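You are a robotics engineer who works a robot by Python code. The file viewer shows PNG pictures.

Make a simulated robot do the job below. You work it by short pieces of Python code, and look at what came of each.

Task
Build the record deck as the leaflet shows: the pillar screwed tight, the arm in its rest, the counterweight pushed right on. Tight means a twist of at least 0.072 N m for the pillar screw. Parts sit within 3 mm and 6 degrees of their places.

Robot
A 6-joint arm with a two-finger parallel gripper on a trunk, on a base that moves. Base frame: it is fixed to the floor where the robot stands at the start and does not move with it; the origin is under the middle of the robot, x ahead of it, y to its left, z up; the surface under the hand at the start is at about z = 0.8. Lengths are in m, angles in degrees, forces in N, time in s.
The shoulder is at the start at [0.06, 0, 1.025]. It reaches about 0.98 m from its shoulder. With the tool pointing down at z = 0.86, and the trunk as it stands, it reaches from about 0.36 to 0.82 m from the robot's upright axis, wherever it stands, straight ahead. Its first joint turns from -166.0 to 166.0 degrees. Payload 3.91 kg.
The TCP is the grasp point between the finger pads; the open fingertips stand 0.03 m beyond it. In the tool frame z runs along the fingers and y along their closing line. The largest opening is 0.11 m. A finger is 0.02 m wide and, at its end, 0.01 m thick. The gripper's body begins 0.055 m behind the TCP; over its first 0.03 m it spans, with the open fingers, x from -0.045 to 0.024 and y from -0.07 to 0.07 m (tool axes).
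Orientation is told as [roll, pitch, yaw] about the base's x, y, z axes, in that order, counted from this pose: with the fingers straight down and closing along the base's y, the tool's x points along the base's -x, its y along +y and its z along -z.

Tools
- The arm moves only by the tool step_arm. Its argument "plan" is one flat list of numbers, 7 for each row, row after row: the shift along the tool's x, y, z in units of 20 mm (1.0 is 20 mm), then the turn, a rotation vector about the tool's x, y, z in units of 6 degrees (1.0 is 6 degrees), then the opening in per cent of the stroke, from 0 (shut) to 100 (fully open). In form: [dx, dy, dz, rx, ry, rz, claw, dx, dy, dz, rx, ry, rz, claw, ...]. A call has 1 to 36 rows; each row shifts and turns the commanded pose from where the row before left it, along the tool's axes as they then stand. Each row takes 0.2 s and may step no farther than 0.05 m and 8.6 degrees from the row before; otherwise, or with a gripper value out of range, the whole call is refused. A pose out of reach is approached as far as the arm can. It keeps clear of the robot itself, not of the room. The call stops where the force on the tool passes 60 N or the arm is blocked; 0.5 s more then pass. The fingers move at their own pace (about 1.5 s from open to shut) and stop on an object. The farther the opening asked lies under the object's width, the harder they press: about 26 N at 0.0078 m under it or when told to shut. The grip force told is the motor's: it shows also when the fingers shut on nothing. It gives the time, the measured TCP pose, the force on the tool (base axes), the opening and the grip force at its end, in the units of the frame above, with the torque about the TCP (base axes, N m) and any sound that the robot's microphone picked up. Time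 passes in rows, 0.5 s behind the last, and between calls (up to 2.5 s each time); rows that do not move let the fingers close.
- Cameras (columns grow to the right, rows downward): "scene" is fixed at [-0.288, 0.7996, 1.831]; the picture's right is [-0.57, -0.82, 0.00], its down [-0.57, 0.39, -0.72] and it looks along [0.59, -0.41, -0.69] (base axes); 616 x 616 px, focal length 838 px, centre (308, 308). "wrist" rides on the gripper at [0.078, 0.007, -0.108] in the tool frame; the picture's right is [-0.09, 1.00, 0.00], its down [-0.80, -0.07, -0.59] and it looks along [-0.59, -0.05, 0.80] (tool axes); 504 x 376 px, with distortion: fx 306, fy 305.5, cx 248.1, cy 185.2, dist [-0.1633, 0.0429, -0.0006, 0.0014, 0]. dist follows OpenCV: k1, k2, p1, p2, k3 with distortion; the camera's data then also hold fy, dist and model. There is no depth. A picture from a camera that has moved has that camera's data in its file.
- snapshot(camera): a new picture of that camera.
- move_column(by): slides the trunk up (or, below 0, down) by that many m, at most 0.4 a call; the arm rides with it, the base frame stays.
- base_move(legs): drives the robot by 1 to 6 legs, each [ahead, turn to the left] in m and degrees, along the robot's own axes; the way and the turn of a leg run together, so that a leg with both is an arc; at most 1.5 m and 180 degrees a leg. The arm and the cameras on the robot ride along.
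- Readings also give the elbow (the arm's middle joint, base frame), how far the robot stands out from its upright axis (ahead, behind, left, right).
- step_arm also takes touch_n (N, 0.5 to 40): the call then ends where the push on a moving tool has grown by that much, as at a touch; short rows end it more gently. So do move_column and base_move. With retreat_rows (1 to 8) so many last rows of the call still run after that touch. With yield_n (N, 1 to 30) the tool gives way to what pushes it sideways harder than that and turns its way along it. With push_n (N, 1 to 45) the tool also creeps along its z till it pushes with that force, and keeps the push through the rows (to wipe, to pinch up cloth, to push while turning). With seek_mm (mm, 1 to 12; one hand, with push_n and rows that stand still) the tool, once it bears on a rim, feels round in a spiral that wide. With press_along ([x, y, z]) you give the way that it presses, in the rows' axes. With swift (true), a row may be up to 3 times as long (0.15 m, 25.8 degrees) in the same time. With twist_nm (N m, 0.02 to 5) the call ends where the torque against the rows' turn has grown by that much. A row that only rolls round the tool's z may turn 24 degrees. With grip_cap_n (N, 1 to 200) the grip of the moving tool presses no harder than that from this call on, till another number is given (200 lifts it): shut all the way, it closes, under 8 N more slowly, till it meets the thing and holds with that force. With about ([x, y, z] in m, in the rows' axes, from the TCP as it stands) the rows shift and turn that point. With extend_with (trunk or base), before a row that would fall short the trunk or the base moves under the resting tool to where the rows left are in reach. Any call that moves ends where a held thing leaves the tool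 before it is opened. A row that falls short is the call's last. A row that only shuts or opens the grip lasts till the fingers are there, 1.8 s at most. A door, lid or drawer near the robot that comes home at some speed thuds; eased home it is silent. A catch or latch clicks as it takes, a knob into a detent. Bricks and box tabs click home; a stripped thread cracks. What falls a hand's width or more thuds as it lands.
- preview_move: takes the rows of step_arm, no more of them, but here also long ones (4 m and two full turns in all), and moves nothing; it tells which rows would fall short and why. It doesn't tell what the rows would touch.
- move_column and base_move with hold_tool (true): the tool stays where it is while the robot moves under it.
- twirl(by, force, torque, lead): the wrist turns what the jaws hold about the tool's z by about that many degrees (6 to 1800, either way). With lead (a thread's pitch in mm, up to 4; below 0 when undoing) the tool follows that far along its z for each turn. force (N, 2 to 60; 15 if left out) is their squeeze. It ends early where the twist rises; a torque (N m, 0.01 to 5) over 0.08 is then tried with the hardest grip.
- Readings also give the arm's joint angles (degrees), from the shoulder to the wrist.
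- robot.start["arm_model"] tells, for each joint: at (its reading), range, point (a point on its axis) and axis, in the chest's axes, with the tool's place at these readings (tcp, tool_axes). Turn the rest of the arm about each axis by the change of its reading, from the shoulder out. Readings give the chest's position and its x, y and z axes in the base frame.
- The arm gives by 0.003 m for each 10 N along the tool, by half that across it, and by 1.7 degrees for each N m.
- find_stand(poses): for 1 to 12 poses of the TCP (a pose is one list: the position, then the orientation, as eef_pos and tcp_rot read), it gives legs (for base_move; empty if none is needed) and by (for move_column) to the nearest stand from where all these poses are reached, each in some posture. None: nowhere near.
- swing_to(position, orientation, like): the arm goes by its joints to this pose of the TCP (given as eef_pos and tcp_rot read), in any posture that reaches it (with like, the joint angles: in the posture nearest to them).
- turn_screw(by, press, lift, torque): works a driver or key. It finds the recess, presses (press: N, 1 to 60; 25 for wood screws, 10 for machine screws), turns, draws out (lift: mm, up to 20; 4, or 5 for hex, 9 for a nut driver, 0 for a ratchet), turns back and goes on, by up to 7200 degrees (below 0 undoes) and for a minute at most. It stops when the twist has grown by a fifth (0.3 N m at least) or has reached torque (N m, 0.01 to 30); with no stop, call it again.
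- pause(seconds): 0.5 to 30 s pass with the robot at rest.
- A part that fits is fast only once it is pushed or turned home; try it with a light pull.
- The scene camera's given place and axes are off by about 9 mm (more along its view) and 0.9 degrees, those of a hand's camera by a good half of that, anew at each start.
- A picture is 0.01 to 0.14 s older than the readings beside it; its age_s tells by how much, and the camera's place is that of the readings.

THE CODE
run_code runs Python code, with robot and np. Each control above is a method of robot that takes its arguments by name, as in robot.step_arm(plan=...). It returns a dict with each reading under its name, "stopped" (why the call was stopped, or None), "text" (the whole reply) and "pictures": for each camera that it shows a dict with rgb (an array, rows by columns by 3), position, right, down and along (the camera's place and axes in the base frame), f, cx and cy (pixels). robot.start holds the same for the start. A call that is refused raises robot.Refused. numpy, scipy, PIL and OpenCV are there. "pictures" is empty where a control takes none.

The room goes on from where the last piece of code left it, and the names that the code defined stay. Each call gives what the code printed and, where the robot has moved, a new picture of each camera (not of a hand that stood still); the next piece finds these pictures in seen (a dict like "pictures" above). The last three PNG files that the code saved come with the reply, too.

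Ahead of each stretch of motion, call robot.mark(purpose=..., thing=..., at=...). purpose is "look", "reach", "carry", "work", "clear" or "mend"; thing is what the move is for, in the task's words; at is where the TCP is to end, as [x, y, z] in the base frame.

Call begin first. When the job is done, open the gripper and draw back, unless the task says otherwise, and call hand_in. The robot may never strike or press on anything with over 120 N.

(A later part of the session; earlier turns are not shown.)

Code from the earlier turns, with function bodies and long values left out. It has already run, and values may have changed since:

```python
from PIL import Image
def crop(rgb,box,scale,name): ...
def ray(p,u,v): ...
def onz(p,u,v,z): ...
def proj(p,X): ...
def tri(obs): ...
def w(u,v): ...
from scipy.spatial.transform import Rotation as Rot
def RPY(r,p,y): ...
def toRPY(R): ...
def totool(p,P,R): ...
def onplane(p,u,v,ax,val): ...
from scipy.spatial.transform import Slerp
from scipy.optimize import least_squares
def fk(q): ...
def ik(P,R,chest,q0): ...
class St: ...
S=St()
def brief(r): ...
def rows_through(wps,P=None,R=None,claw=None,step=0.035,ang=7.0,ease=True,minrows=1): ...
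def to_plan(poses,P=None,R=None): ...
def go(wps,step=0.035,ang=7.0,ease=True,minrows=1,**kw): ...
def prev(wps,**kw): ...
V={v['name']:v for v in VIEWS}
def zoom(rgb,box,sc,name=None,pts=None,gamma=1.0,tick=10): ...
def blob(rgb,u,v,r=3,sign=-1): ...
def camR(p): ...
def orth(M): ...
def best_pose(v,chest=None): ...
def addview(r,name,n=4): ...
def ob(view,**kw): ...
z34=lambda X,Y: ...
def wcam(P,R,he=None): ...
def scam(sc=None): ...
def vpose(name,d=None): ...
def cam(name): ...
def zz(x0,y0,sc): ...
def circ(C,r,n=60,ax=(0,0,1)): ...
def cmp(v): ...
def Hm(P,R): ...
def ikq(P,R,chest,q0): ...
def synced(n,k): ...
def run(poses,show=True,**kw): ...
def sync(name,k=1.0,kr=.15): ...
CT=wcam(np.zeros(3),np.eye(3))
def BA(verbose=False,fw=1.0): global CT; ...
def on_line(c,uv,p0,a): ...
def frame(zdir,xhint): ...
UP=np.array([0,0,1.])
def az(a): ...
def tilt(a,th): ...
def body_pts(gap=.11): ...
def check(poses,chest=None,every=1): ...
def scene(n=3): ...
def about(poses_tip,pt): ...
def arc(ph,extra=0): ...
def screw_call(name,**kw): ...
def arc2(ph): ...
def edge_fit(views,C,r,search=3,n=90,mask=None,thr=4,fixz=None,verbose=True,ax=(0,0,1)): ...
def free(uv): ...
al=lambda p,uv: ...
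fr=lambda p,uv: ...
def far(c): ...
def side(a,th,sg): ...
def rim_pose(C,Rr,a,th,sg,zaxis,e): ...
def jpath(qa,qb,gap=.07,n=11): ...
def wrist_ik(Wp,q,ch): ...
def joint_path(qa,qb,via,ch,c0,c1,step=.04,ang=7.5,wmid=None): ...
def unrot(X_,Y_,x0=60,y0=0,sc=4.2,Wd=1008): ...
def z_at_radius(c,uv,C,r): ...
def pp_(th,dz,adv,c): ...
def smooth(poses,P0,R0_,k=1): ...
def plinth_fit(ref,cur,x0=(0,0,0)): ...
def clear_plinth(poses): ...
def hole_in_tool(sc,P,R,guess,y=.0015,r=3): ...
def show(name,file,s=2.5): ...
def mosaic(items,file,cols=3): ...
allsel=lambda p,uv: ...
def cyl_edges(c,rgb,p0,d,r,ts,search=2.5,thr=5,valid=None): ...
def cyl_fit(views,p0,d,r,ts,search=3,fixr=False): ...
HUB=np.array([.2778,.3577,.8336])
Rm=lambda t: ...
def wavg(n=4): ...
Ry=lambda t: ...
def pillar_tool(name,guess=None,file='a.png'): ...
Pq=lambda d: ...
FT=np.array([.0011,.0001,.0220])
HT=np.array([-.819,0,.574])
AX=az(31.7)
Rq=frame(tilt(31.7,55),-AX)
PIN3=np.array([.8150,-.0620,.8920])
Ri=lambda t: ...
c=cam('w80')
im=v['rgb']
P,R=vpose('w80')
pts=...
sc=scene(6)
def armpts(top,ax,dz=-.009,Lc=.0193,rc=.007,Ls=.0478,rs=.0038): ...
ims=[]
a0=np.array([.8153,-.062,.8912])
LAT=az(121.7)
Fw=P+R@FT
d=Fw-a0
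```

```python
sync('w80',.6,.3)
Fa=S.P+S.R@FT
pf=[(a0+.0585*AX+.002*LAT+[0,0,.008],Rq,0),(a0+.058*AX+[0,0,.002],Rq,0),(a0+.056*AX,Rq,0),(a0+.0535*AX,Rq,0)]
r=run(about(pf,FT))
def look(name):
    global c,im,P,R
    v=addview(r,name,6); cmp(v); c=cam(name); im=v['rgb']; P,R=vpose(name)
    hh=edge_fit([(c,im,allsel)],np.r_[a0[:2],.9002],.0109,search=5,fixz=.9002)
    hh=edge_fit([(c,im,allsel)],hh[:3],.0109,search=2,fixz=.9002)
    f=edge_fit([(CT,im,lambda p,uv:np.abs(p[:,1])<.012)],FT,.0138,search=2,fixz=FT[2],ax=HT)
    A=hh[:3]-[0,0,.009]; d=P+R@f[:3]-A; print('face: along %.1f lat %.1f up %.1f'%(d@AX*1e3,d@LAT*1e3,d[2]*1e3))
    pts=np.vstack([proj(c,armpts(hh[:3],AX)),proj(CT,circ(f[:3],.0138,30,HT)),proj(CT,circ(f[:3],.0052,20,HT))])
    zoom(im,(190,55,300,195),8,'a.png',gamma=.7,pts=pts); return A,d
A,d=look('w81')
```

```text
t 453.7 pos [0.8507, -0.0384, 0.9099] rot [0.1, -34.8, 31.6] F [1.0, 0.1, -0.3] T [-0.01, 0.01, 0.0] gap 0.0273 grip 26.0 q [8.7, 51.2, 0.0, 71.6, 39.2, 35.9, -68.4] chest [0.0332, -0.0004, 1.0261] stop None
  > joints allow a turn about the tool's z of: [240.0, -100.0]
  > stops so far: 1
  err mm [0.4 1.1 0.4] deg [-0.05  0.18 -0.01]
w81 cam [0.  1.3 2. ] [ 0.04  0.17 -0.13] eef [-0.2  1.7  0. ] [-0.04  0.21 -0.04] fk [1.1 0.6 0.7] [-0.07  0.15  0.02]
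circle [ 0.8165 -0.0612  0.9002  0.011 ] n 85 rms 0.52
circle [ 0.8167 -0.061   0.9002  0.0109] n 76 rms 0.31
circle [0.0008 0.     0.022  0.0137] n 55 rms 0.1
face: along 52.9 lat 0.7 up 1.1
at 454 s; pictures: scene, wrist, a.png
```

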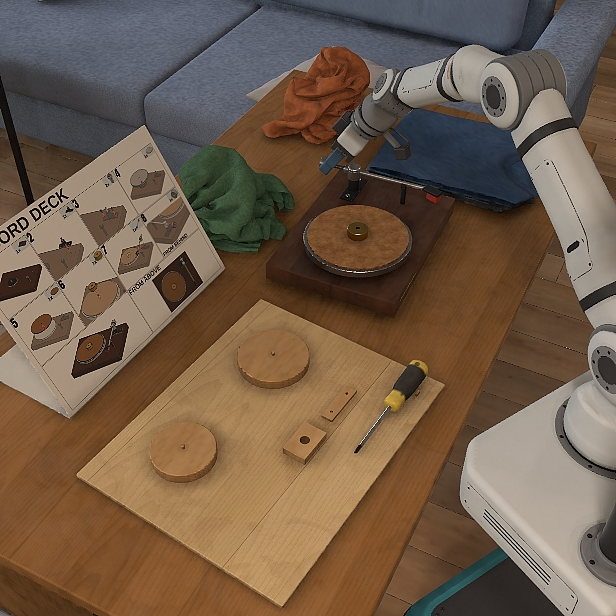

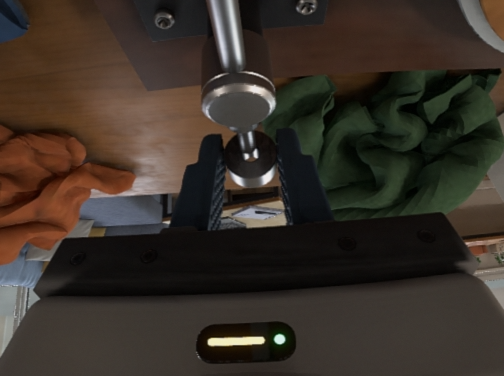

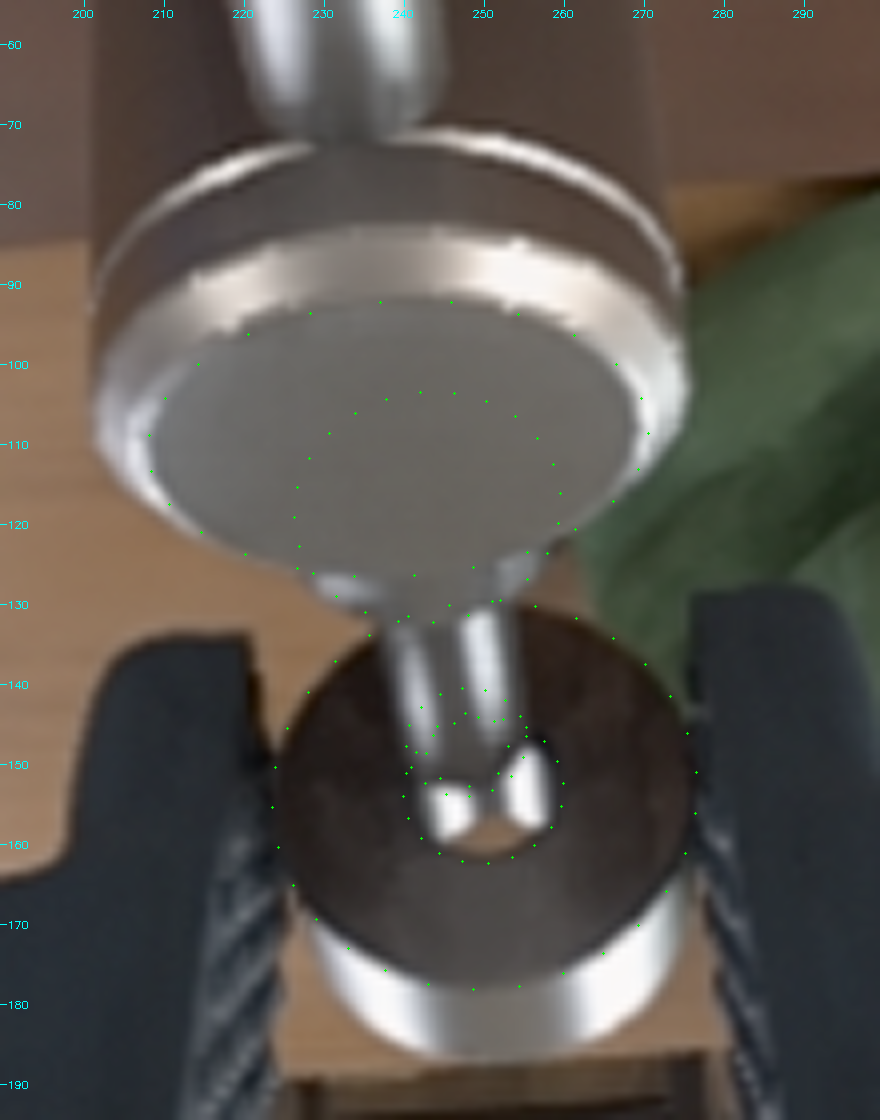

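```python
zoom(im,(145,0,325,40),6,'a.png',gamma=.7,pts=proj(c,[np.r_[(a0+s*.03*LAT)[:2],.8514] for s in(-1,1)]))
ims=[zoom(im,(150,5,180,35),14,gamma=.7,tick=5),zoom(im,(291,0,321,30),14,gamma=.7,tick=5)]
Image.fromarray(np.hstack(ims)).save('b.png')
```

```text
at 454 s; pictures: a.png, b.png
```

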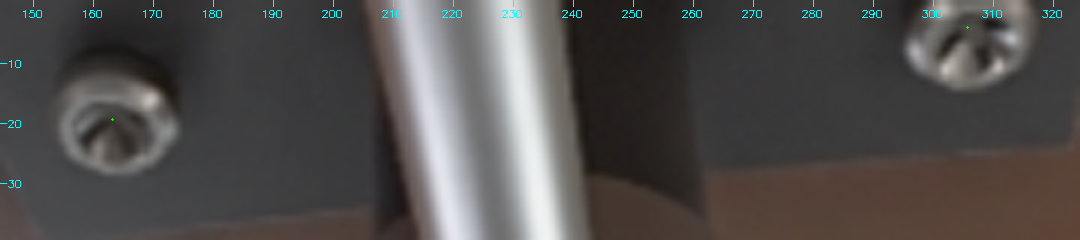

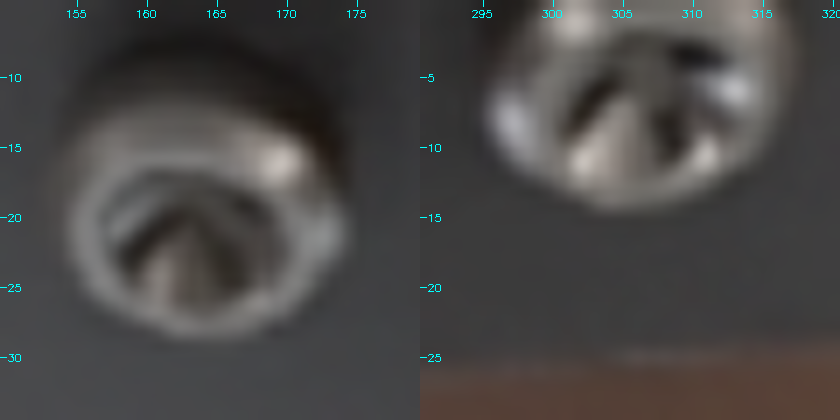

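```python
hub_px=proj(c,A+[0,0,.009])[0]
for zs in(.8514,.8522):
    def f(x):
        o=np.r_[x[:2],0]+[0,0,x[2]]; L=az(121.7+x[3])
        p=np.vstack([o+[0,0,.9002],o-.03*L+[0,0,zs],o+.03*L+[0,0,zs]])
        return (proj(c,p)-np.array([hub_px,[163.6,22.2],[306.2,7.0]])).ravel()
    rs=least_squares(f,[.815,-.062,0,0],x_scale=[.001,.001,.001,1]); x=rs.x
    A2=np.r_[x[:2],.8912+x[2]]; d=P+R@np.array([.0008,0,.022])-A2
    print(zs,x.round(4),rs.fun.round(2),'face: along %.1f lat %.1f up %.1f'%(d@AX*1e3,d@LAT*1e3,d[2]*1e3))
# hub ring's outline as a size check
for n,uu in [('w81',[(201.3,107),(275.6,102)]),('w80',[(190.3,64),(262.8,60)]),('w71',[(222.3,165),(273.3,163)]),('w72',[(224.3,165),(275.6,163)])]:
    cc=cam(n); d1=ray(cc,*uu[0])[1]; d2=ray(cc,*uu[1])[1]; ang=np.arccos(d1@d2); o,dm=ray(cc,*np.mean(uu,0))
    zc=(.9002 if n>'w75' else .8336)-.003; L=(zc-o[2])/dm[2]; print(n,'ring dia',2*L*np.sin(ang/2)*1000,L)
```

```text
0.8514 [ 8.16e-01 -6.15e-02  6.00e-04 -1.70e-02] [-0.18  0.31  0.36 -0.26 -0.14 -0.13] face: along 53.7 lat 0.7 up 0.4
0.8522 [ 8.155e-01 -6.170e-02  7.000e-04  8.100e-03] [-0.23 -0.32 -0.13  0.21  0.4   0.19] face: along 54.3 lat 0.6 up 0.3
w81 ring dia 26.266085188796264 0.11101802417768697
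w80 ring dia 25.83404563433204 0.11539242975474491
w71 ring dia 24.947052726521424 0.15017218516071282
w72 ring dia 25.247791600137322 0.15111185382187742
at 454 s; pictures: none, as the robot has not moved
```

```python
robot.mark(purpose='work',thing='counterweight',at=[float(x) for x in (a0+.0195*AX-Rq@FT).round(4)])
P54=S.P-.0004*LAT-[0,0,.0002]
at=lambda s:(P54-(54-s)*.001*AX,Rq,0)
ps=[at(s) for s in [52.5,51,49.5,48,46.5,45,42.5,39.5,36,32.5,29,26,23.5,22,20.7,19.5,18.5,17.5,16.5]]
r=run(ps,touch_n=4)
print('along by pose',54-(P54-S.P)@AX*1e3)
v=addview(r,'w82',6); cmp(v); c=cam('w82'); im=v['rgb']; P,R=vpose('w82')
zoom(im,(180,60,320,215),7,'a.png',gamma=.7)
sc=scene(6); zoom(sc,(305,130,385,210),12,'b.png',gamma=.6)
```

```text
t 458.1 pos [0.8213, -0.0574, 0.9108] rot [0.1, -34.8, 31.6] F [-0.2, 0.3, -1.0] T [0.0, 0.02, -0.02] gap 0.0273 grip 26.0 q [10.7, 47.7, 0.0, 78.5, 43.0, 34.5, -74.4] chest [0.0332, -0.0003, 1.0261] stop stopped in row 19: the force on the tool changed by as much as was asked; the commanded pose now lies on the row's line, as far along as the tool got
  > joints allow a turn about the tool's z of: [240.0, -90.0]
  > stops so far: 1
  > stopped in row 19: the force on the tool changed by as much as was asked; the commanded pose now lies on the row's line, as far along as the tool got
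  err mm [3.2 2.7 1.4] deg [-0.02  0.21 -0.  ]
along by pose 20.646112279531295
w82 cam [ 0.8 -0.3  1.6] [-0.01  0.36 -0.08] eef [-1.4  0.6  1.1] [-0.04  0.21 -0.04] fk [0.8 0.4 1.6] [-0.01  0.21  0.03]
at 458 s; pictures: scene, wrist, a.png, b.png
```

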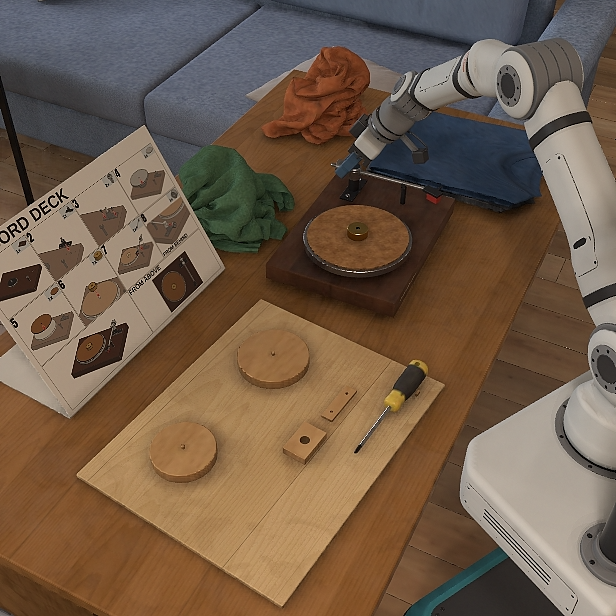

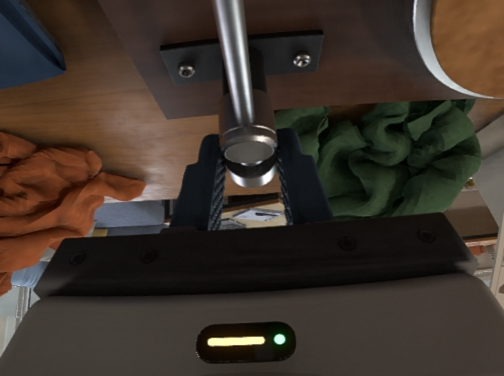

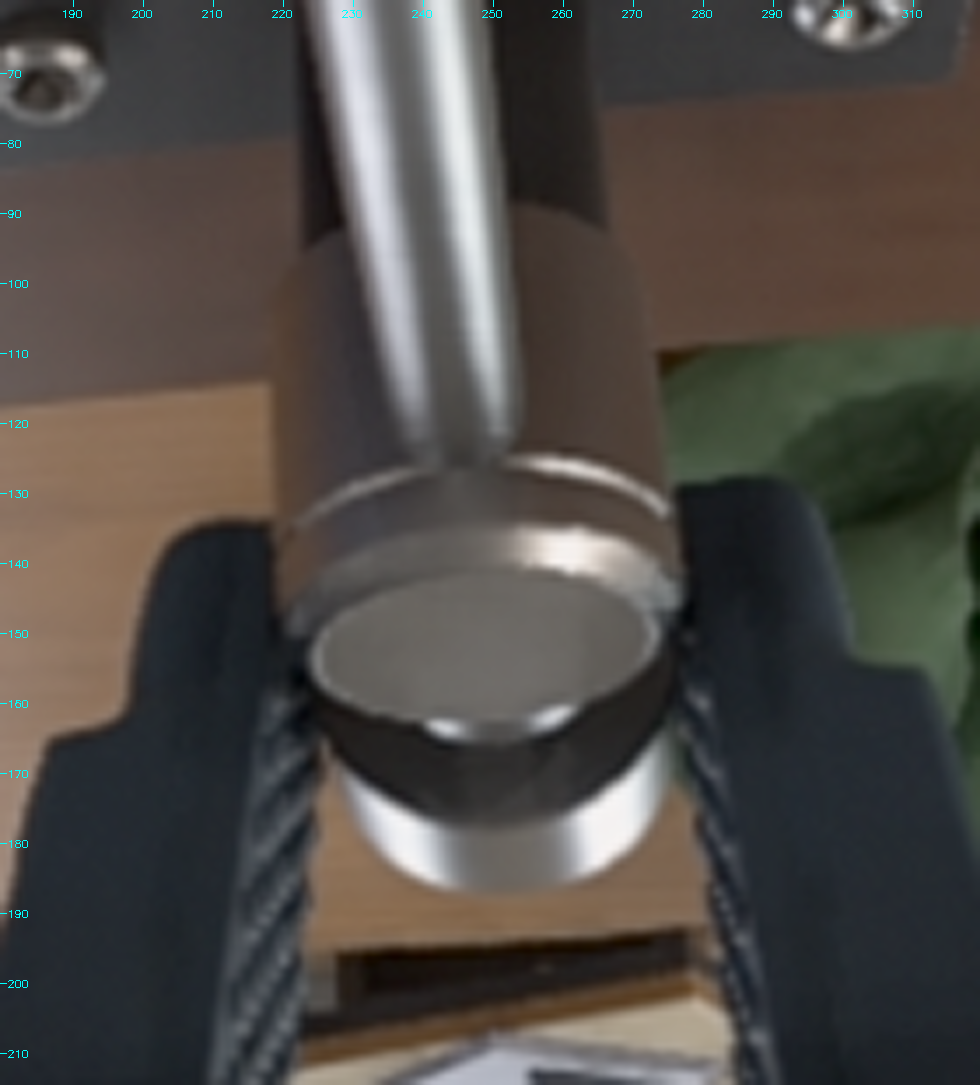

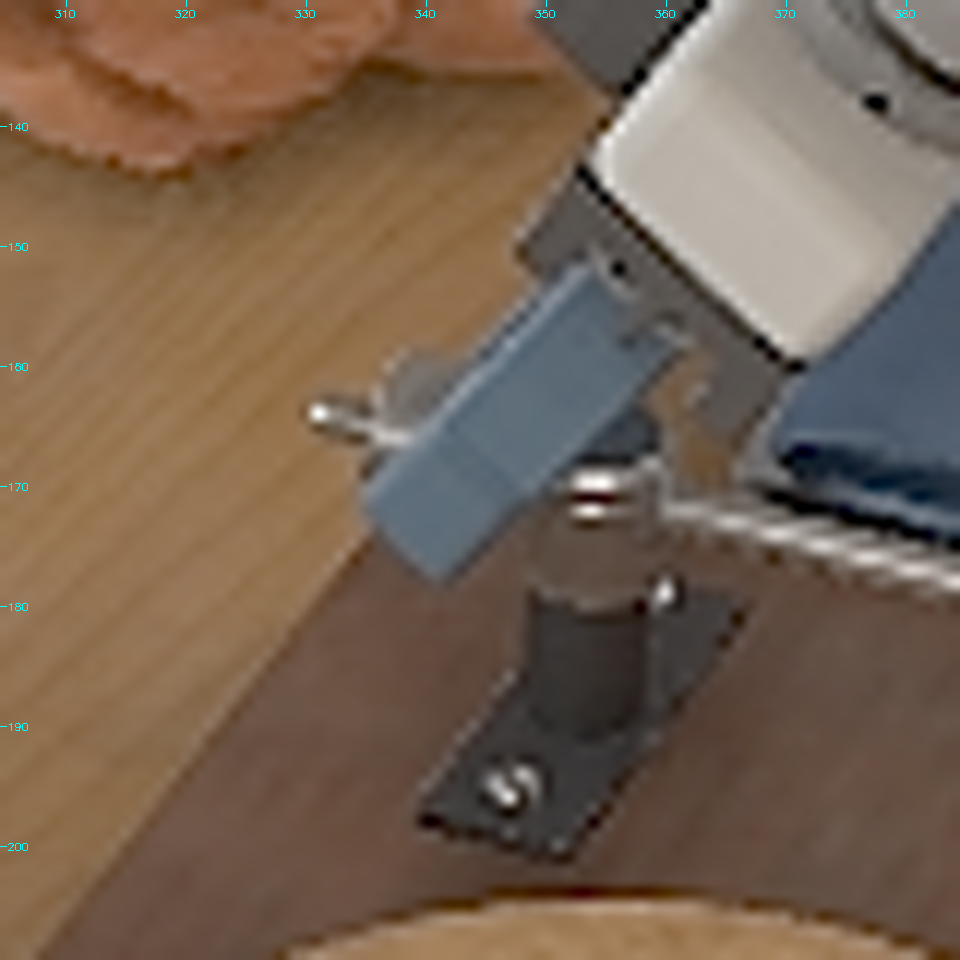

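```python
f=edge_fit([(CT,im,lambda p,uv:(np.abs(p[:,1])<.011)&(uv[:,1]>160))],[.0008,0,.022],.0137,search=2,fixz=FT[2],ax=HT)
F2=np.array([.0008,0,.022])
hh=edge_fit([(c,im,allsel)],np.r_[a0[:2],.9002],.0109,search=4,fixz=.9002); hh=edge_fit([(c,im,allsel)],hh[:3],.0109,search=2,fixz=.9002)
# hub top in tool frame, given that it is 9 mm above the hole's axis
upT=R.T@UP; o,dv=ray(CT,*proj(c,hh[:3])[0]); t=((F2+.009*upT-o)@upT)/(dv@upT); hT=o+t*dv
print('face behind hub centre mm',(F2-hT)@HT*1e3,'lat',(F2-hT)[1]*1e3)
pts=np.vstack([proj(CT,circ(F2,.007,40,HT)),proj(CT,circ(F2,.0137,40,HT)),proj(CT,circ(hT,.0109,30,upT))])
zoom(im,(215,130,285,192),14,'a.png',gamma=.7,pts=pts)
print([ (g,proj(CT,F2-g*.001*HT+.007*upT)[0].round(1)) for g in(0,1,2)])
print(im[160:182,247:253].mean((1,2)).round())
print(r['text'])
```

```text
circle [0.0008 0.     0.022  0.0137] n 26 rms 0.11
circle [ 0.8185 -0.0603  0.9002  0.0115] n 82 rms 0.21
circle [ 0.8184 -0.0603  0.9002  0.0115] n 82 rms 0.22
face behind hub centre mm 19.877549187226784 lat -0.266734090484699
[(0, array([250.7, 165.7])), (1, array([250.6, 164.9])), (2, array([250.4, 164.2]))]
[73. 72. 72. 57. 53. 48. 30. 22. 23. 21. 22. 24. 25. 26. 28. 30. 34. 40.
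 53. 65. 68. 68.]
time_s: 458.1
eef_pos: [0.8213, -0.0574, 0.9108]
tcp_rot: [0.1, -34.8, 31.6]
wrist_force: [-0.2, 0.3, -1.0]
ft_torque: [0.0, 0.02, -0.02]
finger_gap: 0.0273
grip_force: 26.0
joint angles: [10.7, 47.7, 0.0, 78.5, 43.0, 34.5, -74.4]
elbow: [0.4057, -0.06, 1.2676]
joints allow a turn about the tool's z of: [240.0, -90.0]
trunk travel left (down, up): [-0.452, 0.158]
robot x, y, heading: [0.0284, -0.0004, -0.0]
stands out: [0.824, 0.26, 0.263, 0.263]
chest position: [0.0332, -0.0003, 1.0261]
chest axes: [[1.0, 0.0, -0.0003], [0.0, 1.0, 0.0], [0.0003, 0.0, 1.0]]
stops so far: 1
stopped in row 19: the force on the tool changed by as much as was asked; the commanded pose now lies on the row's line, as far along as the tool got
at 458 s; pictures: a.png
```

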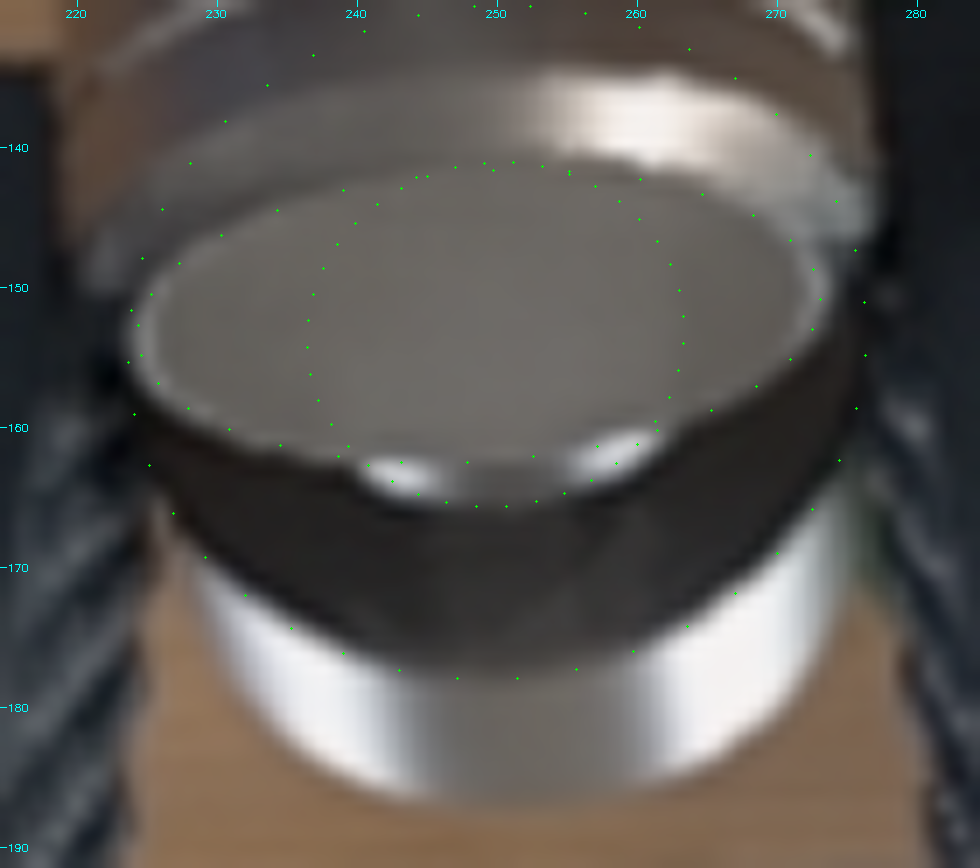

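```python
Pa=S.P.copy()
ps=[(Pa-s*.001*AX,Rq,0) for s in np.r_[.8,1.5,np.arange(2,5.6,.4)]]
r=run(ps,touch_n=8)
print('moved',(Pa-S.P)@AX*1e3)
v=addview(r,'w83',6); cmp(v); c=cam('w83'); im=v['rgb']; P,R=vpose('w83')
print(im[160:182,247:253].mean((1,2)).round())
a1=zoom(V['w82']['rgb'],(215,120,285,192),8,gamma=.7); a2=zoom(im,(215,120,285,192),8,gamma=.7)
Image.fromarray(np.hstack([a1,a2])).save('a.png')
sc2=scene(6); Image.fromarray(np.vstack([zoom(s_,(310,140,460,215),7,gamma=.6) for s_ in(sc,sc2)])).save('b.png')
```

```text
t 460.5 pos [0.8221, -0.0583, 0.9114] rot [0.4, -35.2, 31.4] F [0.5, 1.8, -1.7] T [0.04, 0.01, 0.04] gap 0.0273 grip 26.1 q [10.9, 47.7, 0.0, 78.9, 44.4, 34.3, -75.7] chest [0.0334, -0.0002, 1.0261] stop stopped in row 10: the force on the tool changed by as much as was asked; the commanded pose now lies on the row's line, as far along as the tool got
  > joints allow a turn about the tool's z of: [240.0, -90.0]
  > stops so far: 1
  > stopped in row 10: the force on the tool changed by as much as was asked; the commanded pose now lies on the row's line, as far along as the tool got
  err mm [4.3 2.4 1.1] deg [ 0.41 -0.06 -0.06]
moved 3.200000000000004
w83 cam [1.5 0.7 1.1] [ 0.4  -0.19 -0.15] eef [2.1 1.4 1.7] [ 0.38  0.   -0.07] fk [3.1 1.3 0.4] [ 0.43 -0.13 -0.04]
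[78. 76. 74. 73. 59. 54. 46. 27. 25. 25. 24. 25. 27. 28. 28. 30. 34. 41.
 56. 68. 71. 70.]
at 460 s; pictures: scene, wrist, a.png, b.png
```

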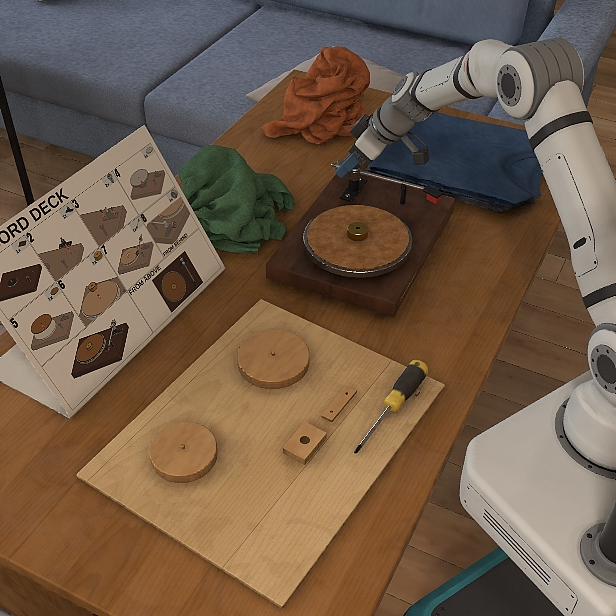

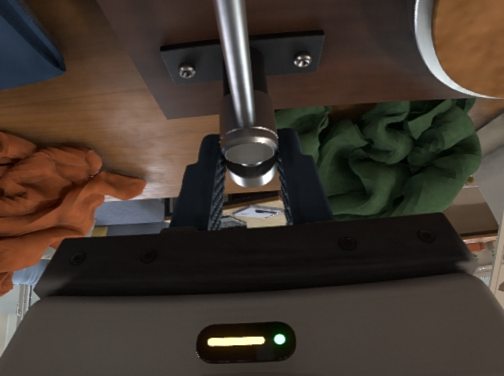

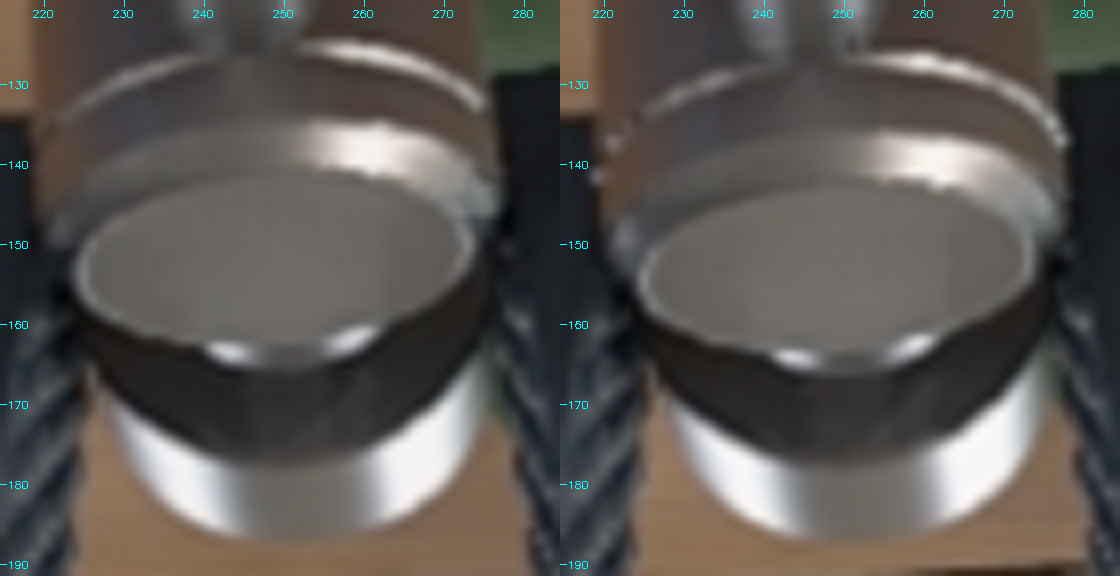

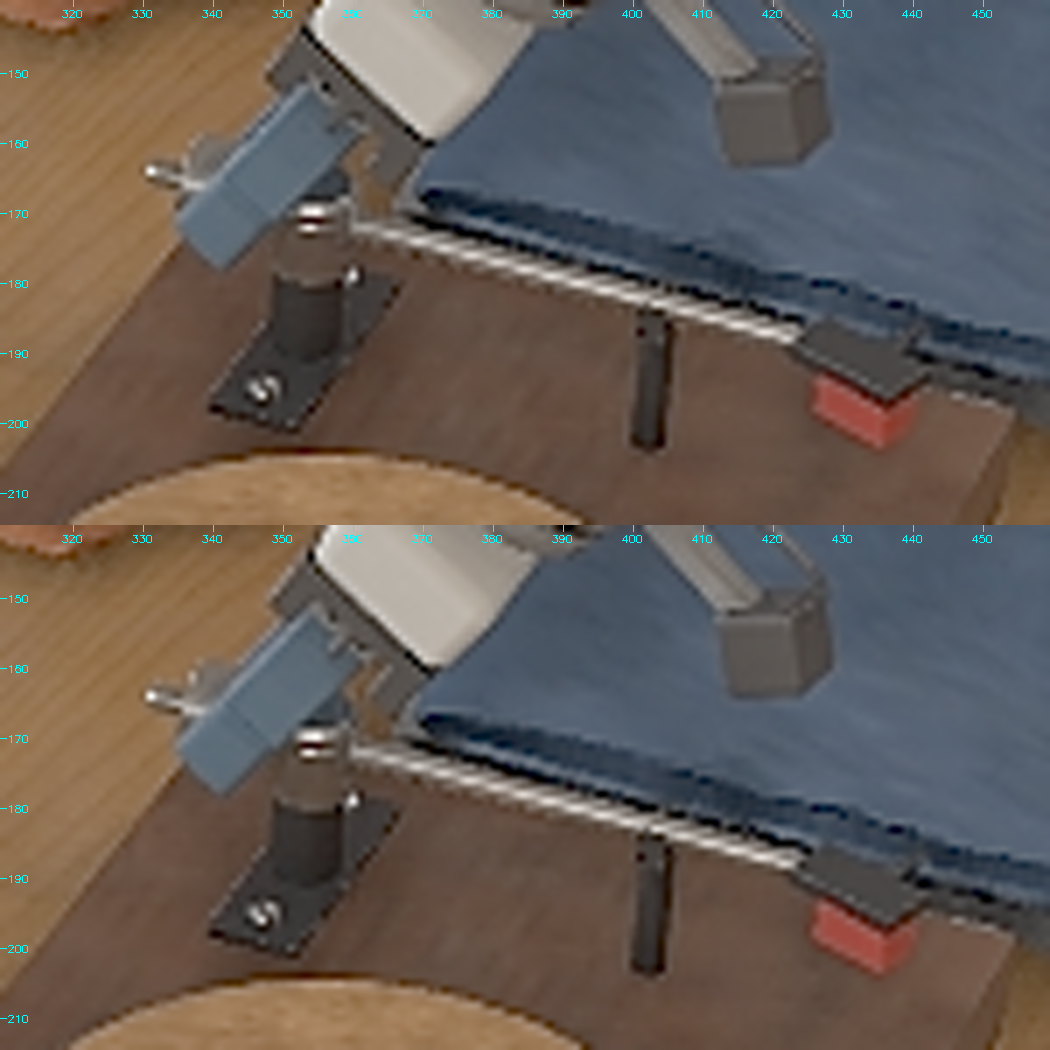

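```python
Pa=S.P.copy()
ps=[(Pa+s*.001*AX,Rq,0) for s in np.arange(.5,3.1,.5)]
r=run(ps,touch_n=2.5)
v=addview(r,'w84',6); cmp(v); c=cam('w84'); im=v['rgb']; P,R=vpose('w84')
print(im[160:182,247:253].mean((1,2)).round())
Image.fromarray(np.hstack([zoom(V[n]['rgb'],(215,120,285,192),6,gamma=.7) for n in('w82','w83','w84')])).save('a.png')
for n in('w82','w83','w84'): print(n,((vpose(n)[0]+vpose(n)[1]@F2-a0)@np.array([AX,LAT,UP]).T*1e3).round(1))
```

```text
t 462.0 pos [0.8236, -0.057, 0.9102] rot [0.4, -35.2, 31.4] F [0.7, -0.4, -1.1] T [-0.04, 0.02, 0.0] gap 0.0273 grip 26.2 q [10.8, 47.9, 0.0, 78.5, 44.0, 34.3, -75.2] chest [0.0332, -0.0003, 1.0261] stop None
  > joints allow a turn about the tool's z of: [240.0, -90.0]
  > stops so far: 1
  err mm [1.6 0.6 0.4] deg [ 0.35 -0.06 -0.09]
w84 cam [1.5 0.5 1.2] [ 0.35 -0.09 -0.02] eef [1.  1.1 0.5] [ 0.38  0.   -0.07] fk [2.1 0.  0.3] [ 0.32 -0.11 -0.11]
[77. 75. 70. 56. 53. 41. 27. 27. 27. 26. 27. 29. 30. 31. 34. 37. 39. 44.
 58. 70. 73. 73.]
w82 [20.5 -0.3  1.4]
w83 [19.8 -0.6  1.1]
w84 [21.9 -0.8  0.7]
at 462 s; pictures: scene, wrist, a.png
```

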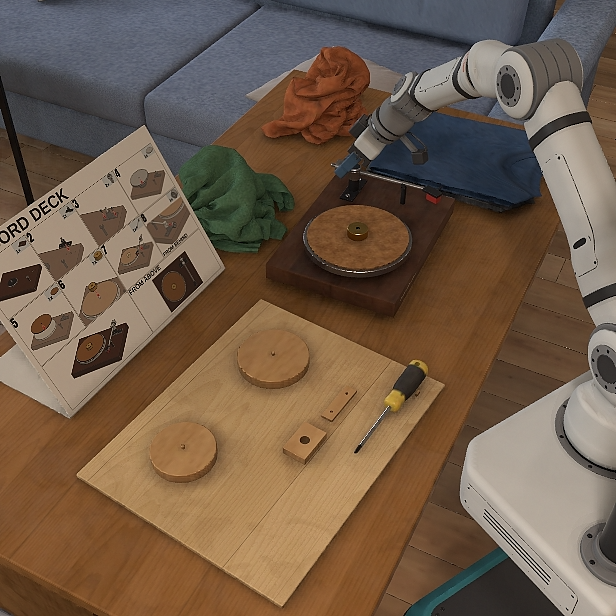

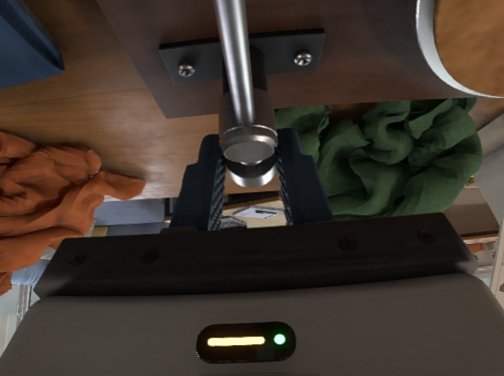

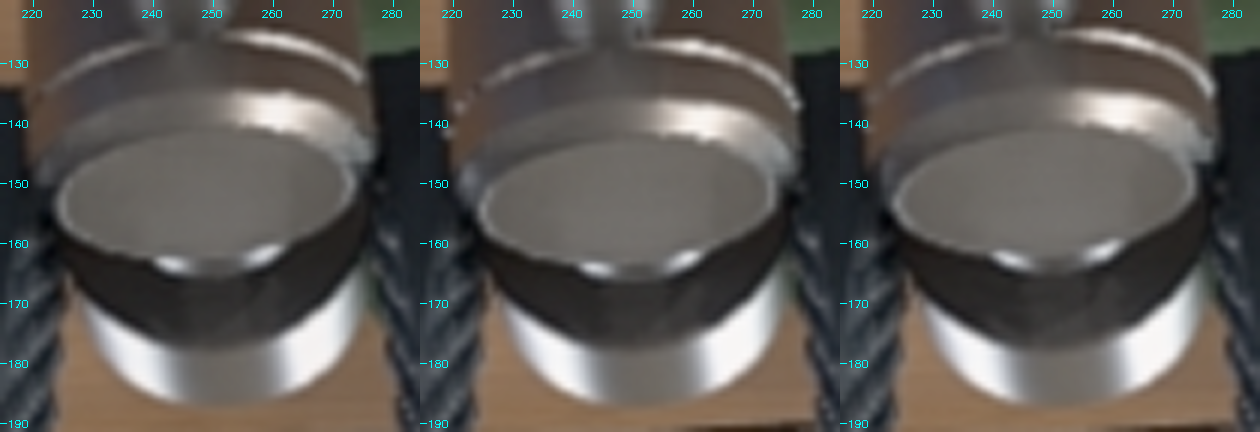

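```python
Pa=S.P.copy()-[0,0,.0003]
ps=[(Pa-s*.001*AX,Rq,0) for s in np.r_[1,2,3,4,np.arange(4.6,9.1,.55)]]
r=run(ps,touch_n=14)
v=addview(r,'w85',6); cmp(v); c=cam('w85'); im=v['rgb']; P,R=vpose('w85')
print(im[160:182,247:253].mean((1,2)).round())
Image.fromarray(np.hstack([zoom(V[n]['rgb'],(215,120,285,192),6,gamma=.7) for n in('w83','w84','w85')])).save('a.png')
for n in('w83','w84','w85'): print(n,((vpose(n)[0]+vpose(n)[1]@F2-a0)@np.array([AX,LAT,UP]).T*1e3).round(1))
sc3=scene(6); Image.fromarray(np.vstack([zoom(s_,(310,140,460,215),7,gamma=.6) for s_ in(sc2,sc3)])).save('b.png')
```

```text
t 465.1 pos [0.8212, -0.0572, 0.9081] rot [-0.2, -35.4, 31.9] F [3.1, 1.5, -1.5] T [0.01, -0.02, 0.01] gap 0.0273 grip 25.6 q [10.8, 47.5, 0.0, 79.4, 44.6, 33.6, -76.2] chest [0.0335, -0.0002, 1.0261] stop stopped in row 13: the force on the tool changed by as much as was asked; the commanded pose now lies on the row's line, as far along as the tool got
  > joints allow a turn about the tool's z of: [240.0, -90.0]
  > stops so far: 1
  > stopped in row 13: the force on the tool changed by as much as was asked; the commanded pose now lies on the row's line, as far along as the tool got
  err mm [ 7.   5.2 -0.5] deg [ 0.04 -0.44  0.02]
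w85 cam [5.9 3.2 2.3] [ 0.12 -0.49 -0.17] eef [ 4.4  4.5 -1.3] [ 0.07 -0.43  0.08] fk [5.8 3.6 0.3] [ 0.01 -0.45 -0.05]
[75. 72. 71. 69. 52. 47. 42. 26. 24. 24. 24. 24. 26. 27. 28. 30. 33. 41.
 55. 66. 68. 68.]
w83 [19.8 -0.6  1.1]
w84 [21.9 -0.8  0.7]
w85 [20.1 -0.2  0.2]
at 465 s; pictures: scene, wrist, a.png, b.png
```

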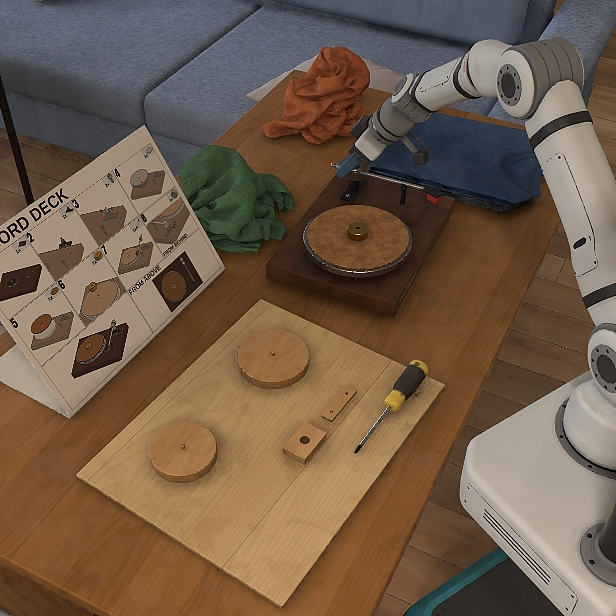

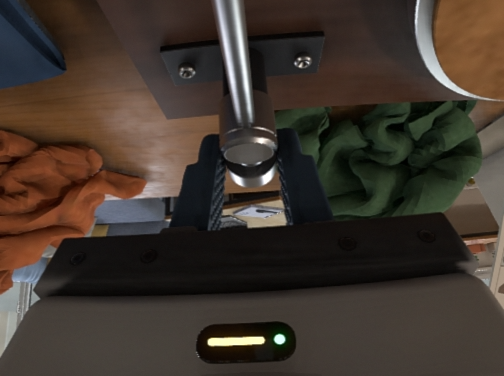

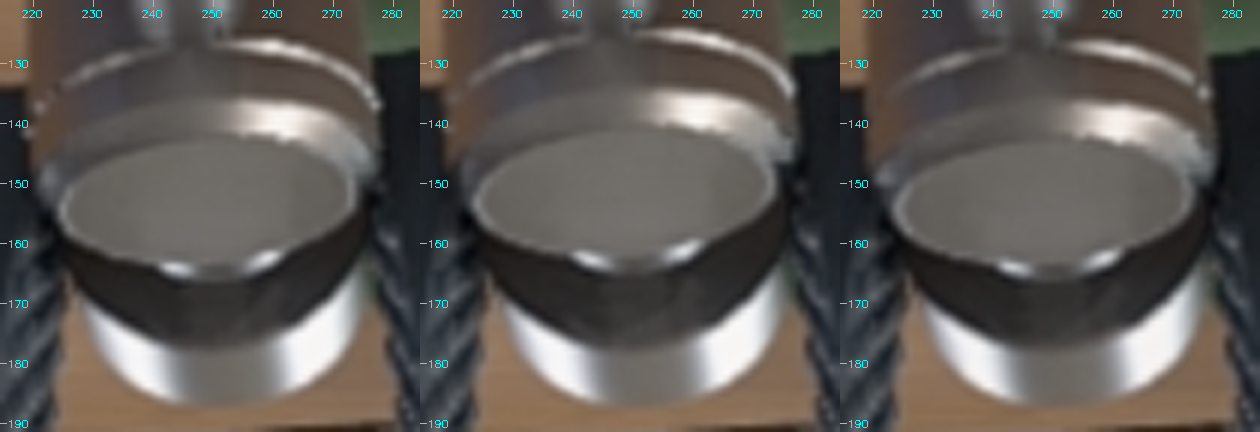

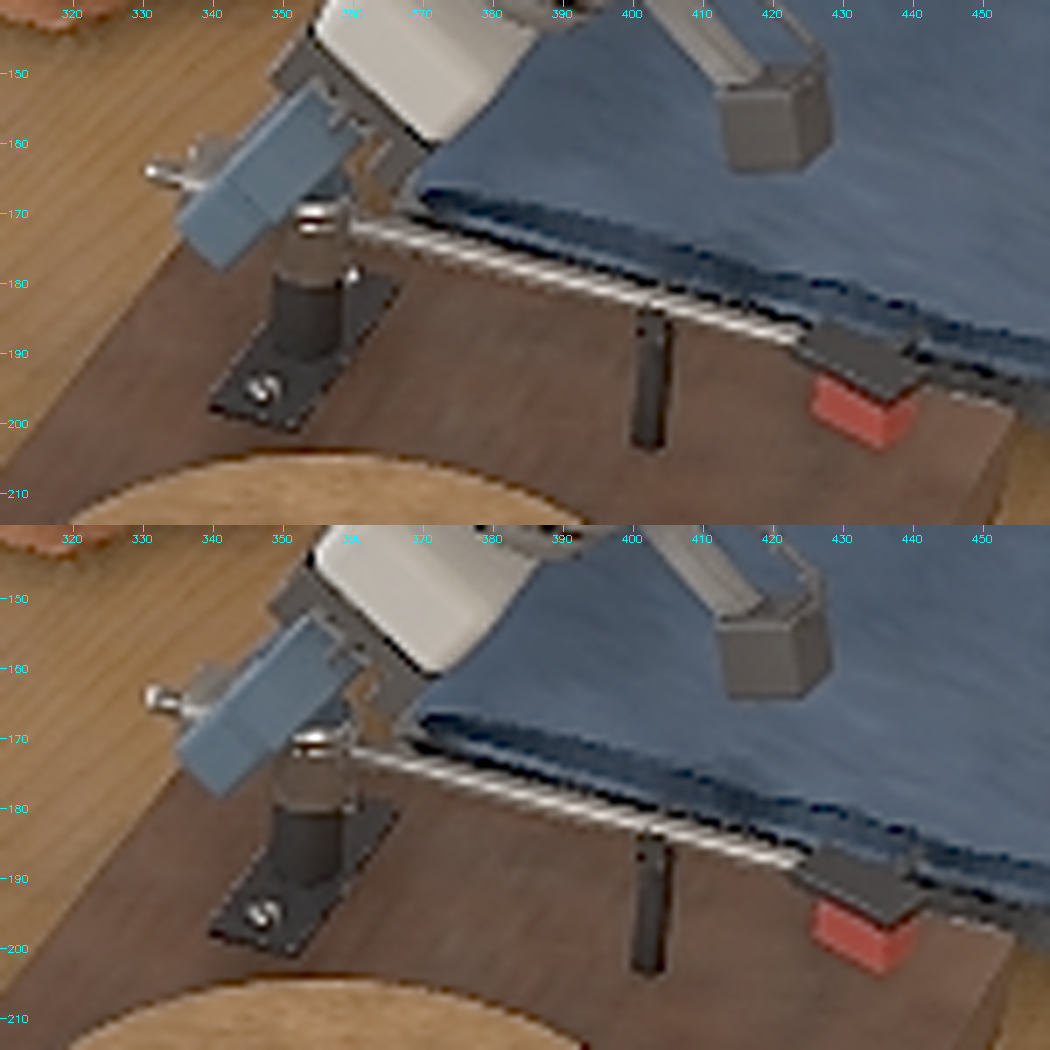

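```python
S.P=vpose('w85')[0].copy()-.001*AX
Pa=S.P.copy(); Ra=S.R.copy(); Rd=RPY(0,0,31.7)
sl=Slerp([0,1],Rot.from_matrix([Ra,Rd])); Ri=lambda t:sl(t).as_matrix()
Pend=np.r_[(a0-.06*AX)[:2],1.04]
wps=[(Pa-.008*AX+[0,0,.03],Ra,46),(Pa-.03*AX+[0,0,.07],Ri(.35),70),(Pend,Rd,100)]
ps=smooth(rows_through(wps,claw=45,step=.028,ang=7),Pa,Ra)
check(ps)
robot.mark(purpose='clear',thing='counterweight',at=[float(x) for x in Pend.round(4)])
r=run([(Pa,Ra,45)]+ps)
v=addview(r,'w86',8); cmp(v); c=cam('w86'); im=v['rgb']; P,R=vpose('w86')
zoom(im,(190,0,310,200),6,'a.png',gamma=.65)
sc4=scene(8); zoom(sc4,(255,140,465,325),6,'b.png',gamma=.7)
```

```text
0 [ 0.818 -0.061  0.924] [ 11.   46.   79.6  42.1  35.1 -73.7] 0.0 low [ 0.838 -0.077  0.894]
1 [ 0.812 -0.064  0.944] [ 11.1  44.2  78.9  36.5  37.8 -68.3] 0.0 low [ 0.832 -0.083  0.913]
2 [ 0.803 -0.07   0.964] [ 10.7  42.7  76.6  27.2  43.  -59.7] 0.0 low [ 0.825 -0.096  0.933]
3 [ 0.794 -0.075  0.983] [ 10.2  42.2  73.1  18.5  50.  -52. ] 0.0 low [ 0.816 -0.108  0.951]
4 [ 0.785 -0.081  1.   ] [  9.6  42.2  69.2  11.9  57.6 -46.7] 0.0 low [ 0.807 -0.119  0.968]
5 [ 0.777 -0.086  1.016] [  8.9  42.8  64.8   6.5  65.6 -43. ] 0.0 low [ 0.798 -0.13   0.985]
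6 [ 0.77 -0.09  1.03] [  8.3  43.7  60.6   2.6  72.8 -40.7] 0.0 low [ 0.79  -0.139  0.999]
7 [ 0.764 -0.094  1.04 ] [  7.9  44.5  57.4  -0.   78.  -39.6] 0.0 low [ 0.802 -0.135  1.01 ]
t 468.2 pos [0.7633, -0.092, 1.0398] rot [0.1, 0.0, 32.0] F [0.1, 0.2, 0.2] T [-0.01, 0.03, 0.03] gap 0.11 grip 0.0 q [8.0, 44.7, 0.0, 57.2, 0.1, 78.2, -40.0] chest [0.0331, -0.0002, 1.0261] stop None
  > joints allow a turn about the tool's z of: [210.0, -130.0]
  > stops so far: 1
  err mm [-0.5  0.5 -0.3] deg [0.1  0.07 0.29]
w86 cam [0.7 1.7 0.3] [0.11 0.02 0.28] eef [-1.   1.5 -0.2] [0.08 0.05 0.3 ] fk [-0.  -0.6 -0.4] [0.11 0.08 0.28]
at 468 s; pictures: scene, wrist, a.png, b.png
```

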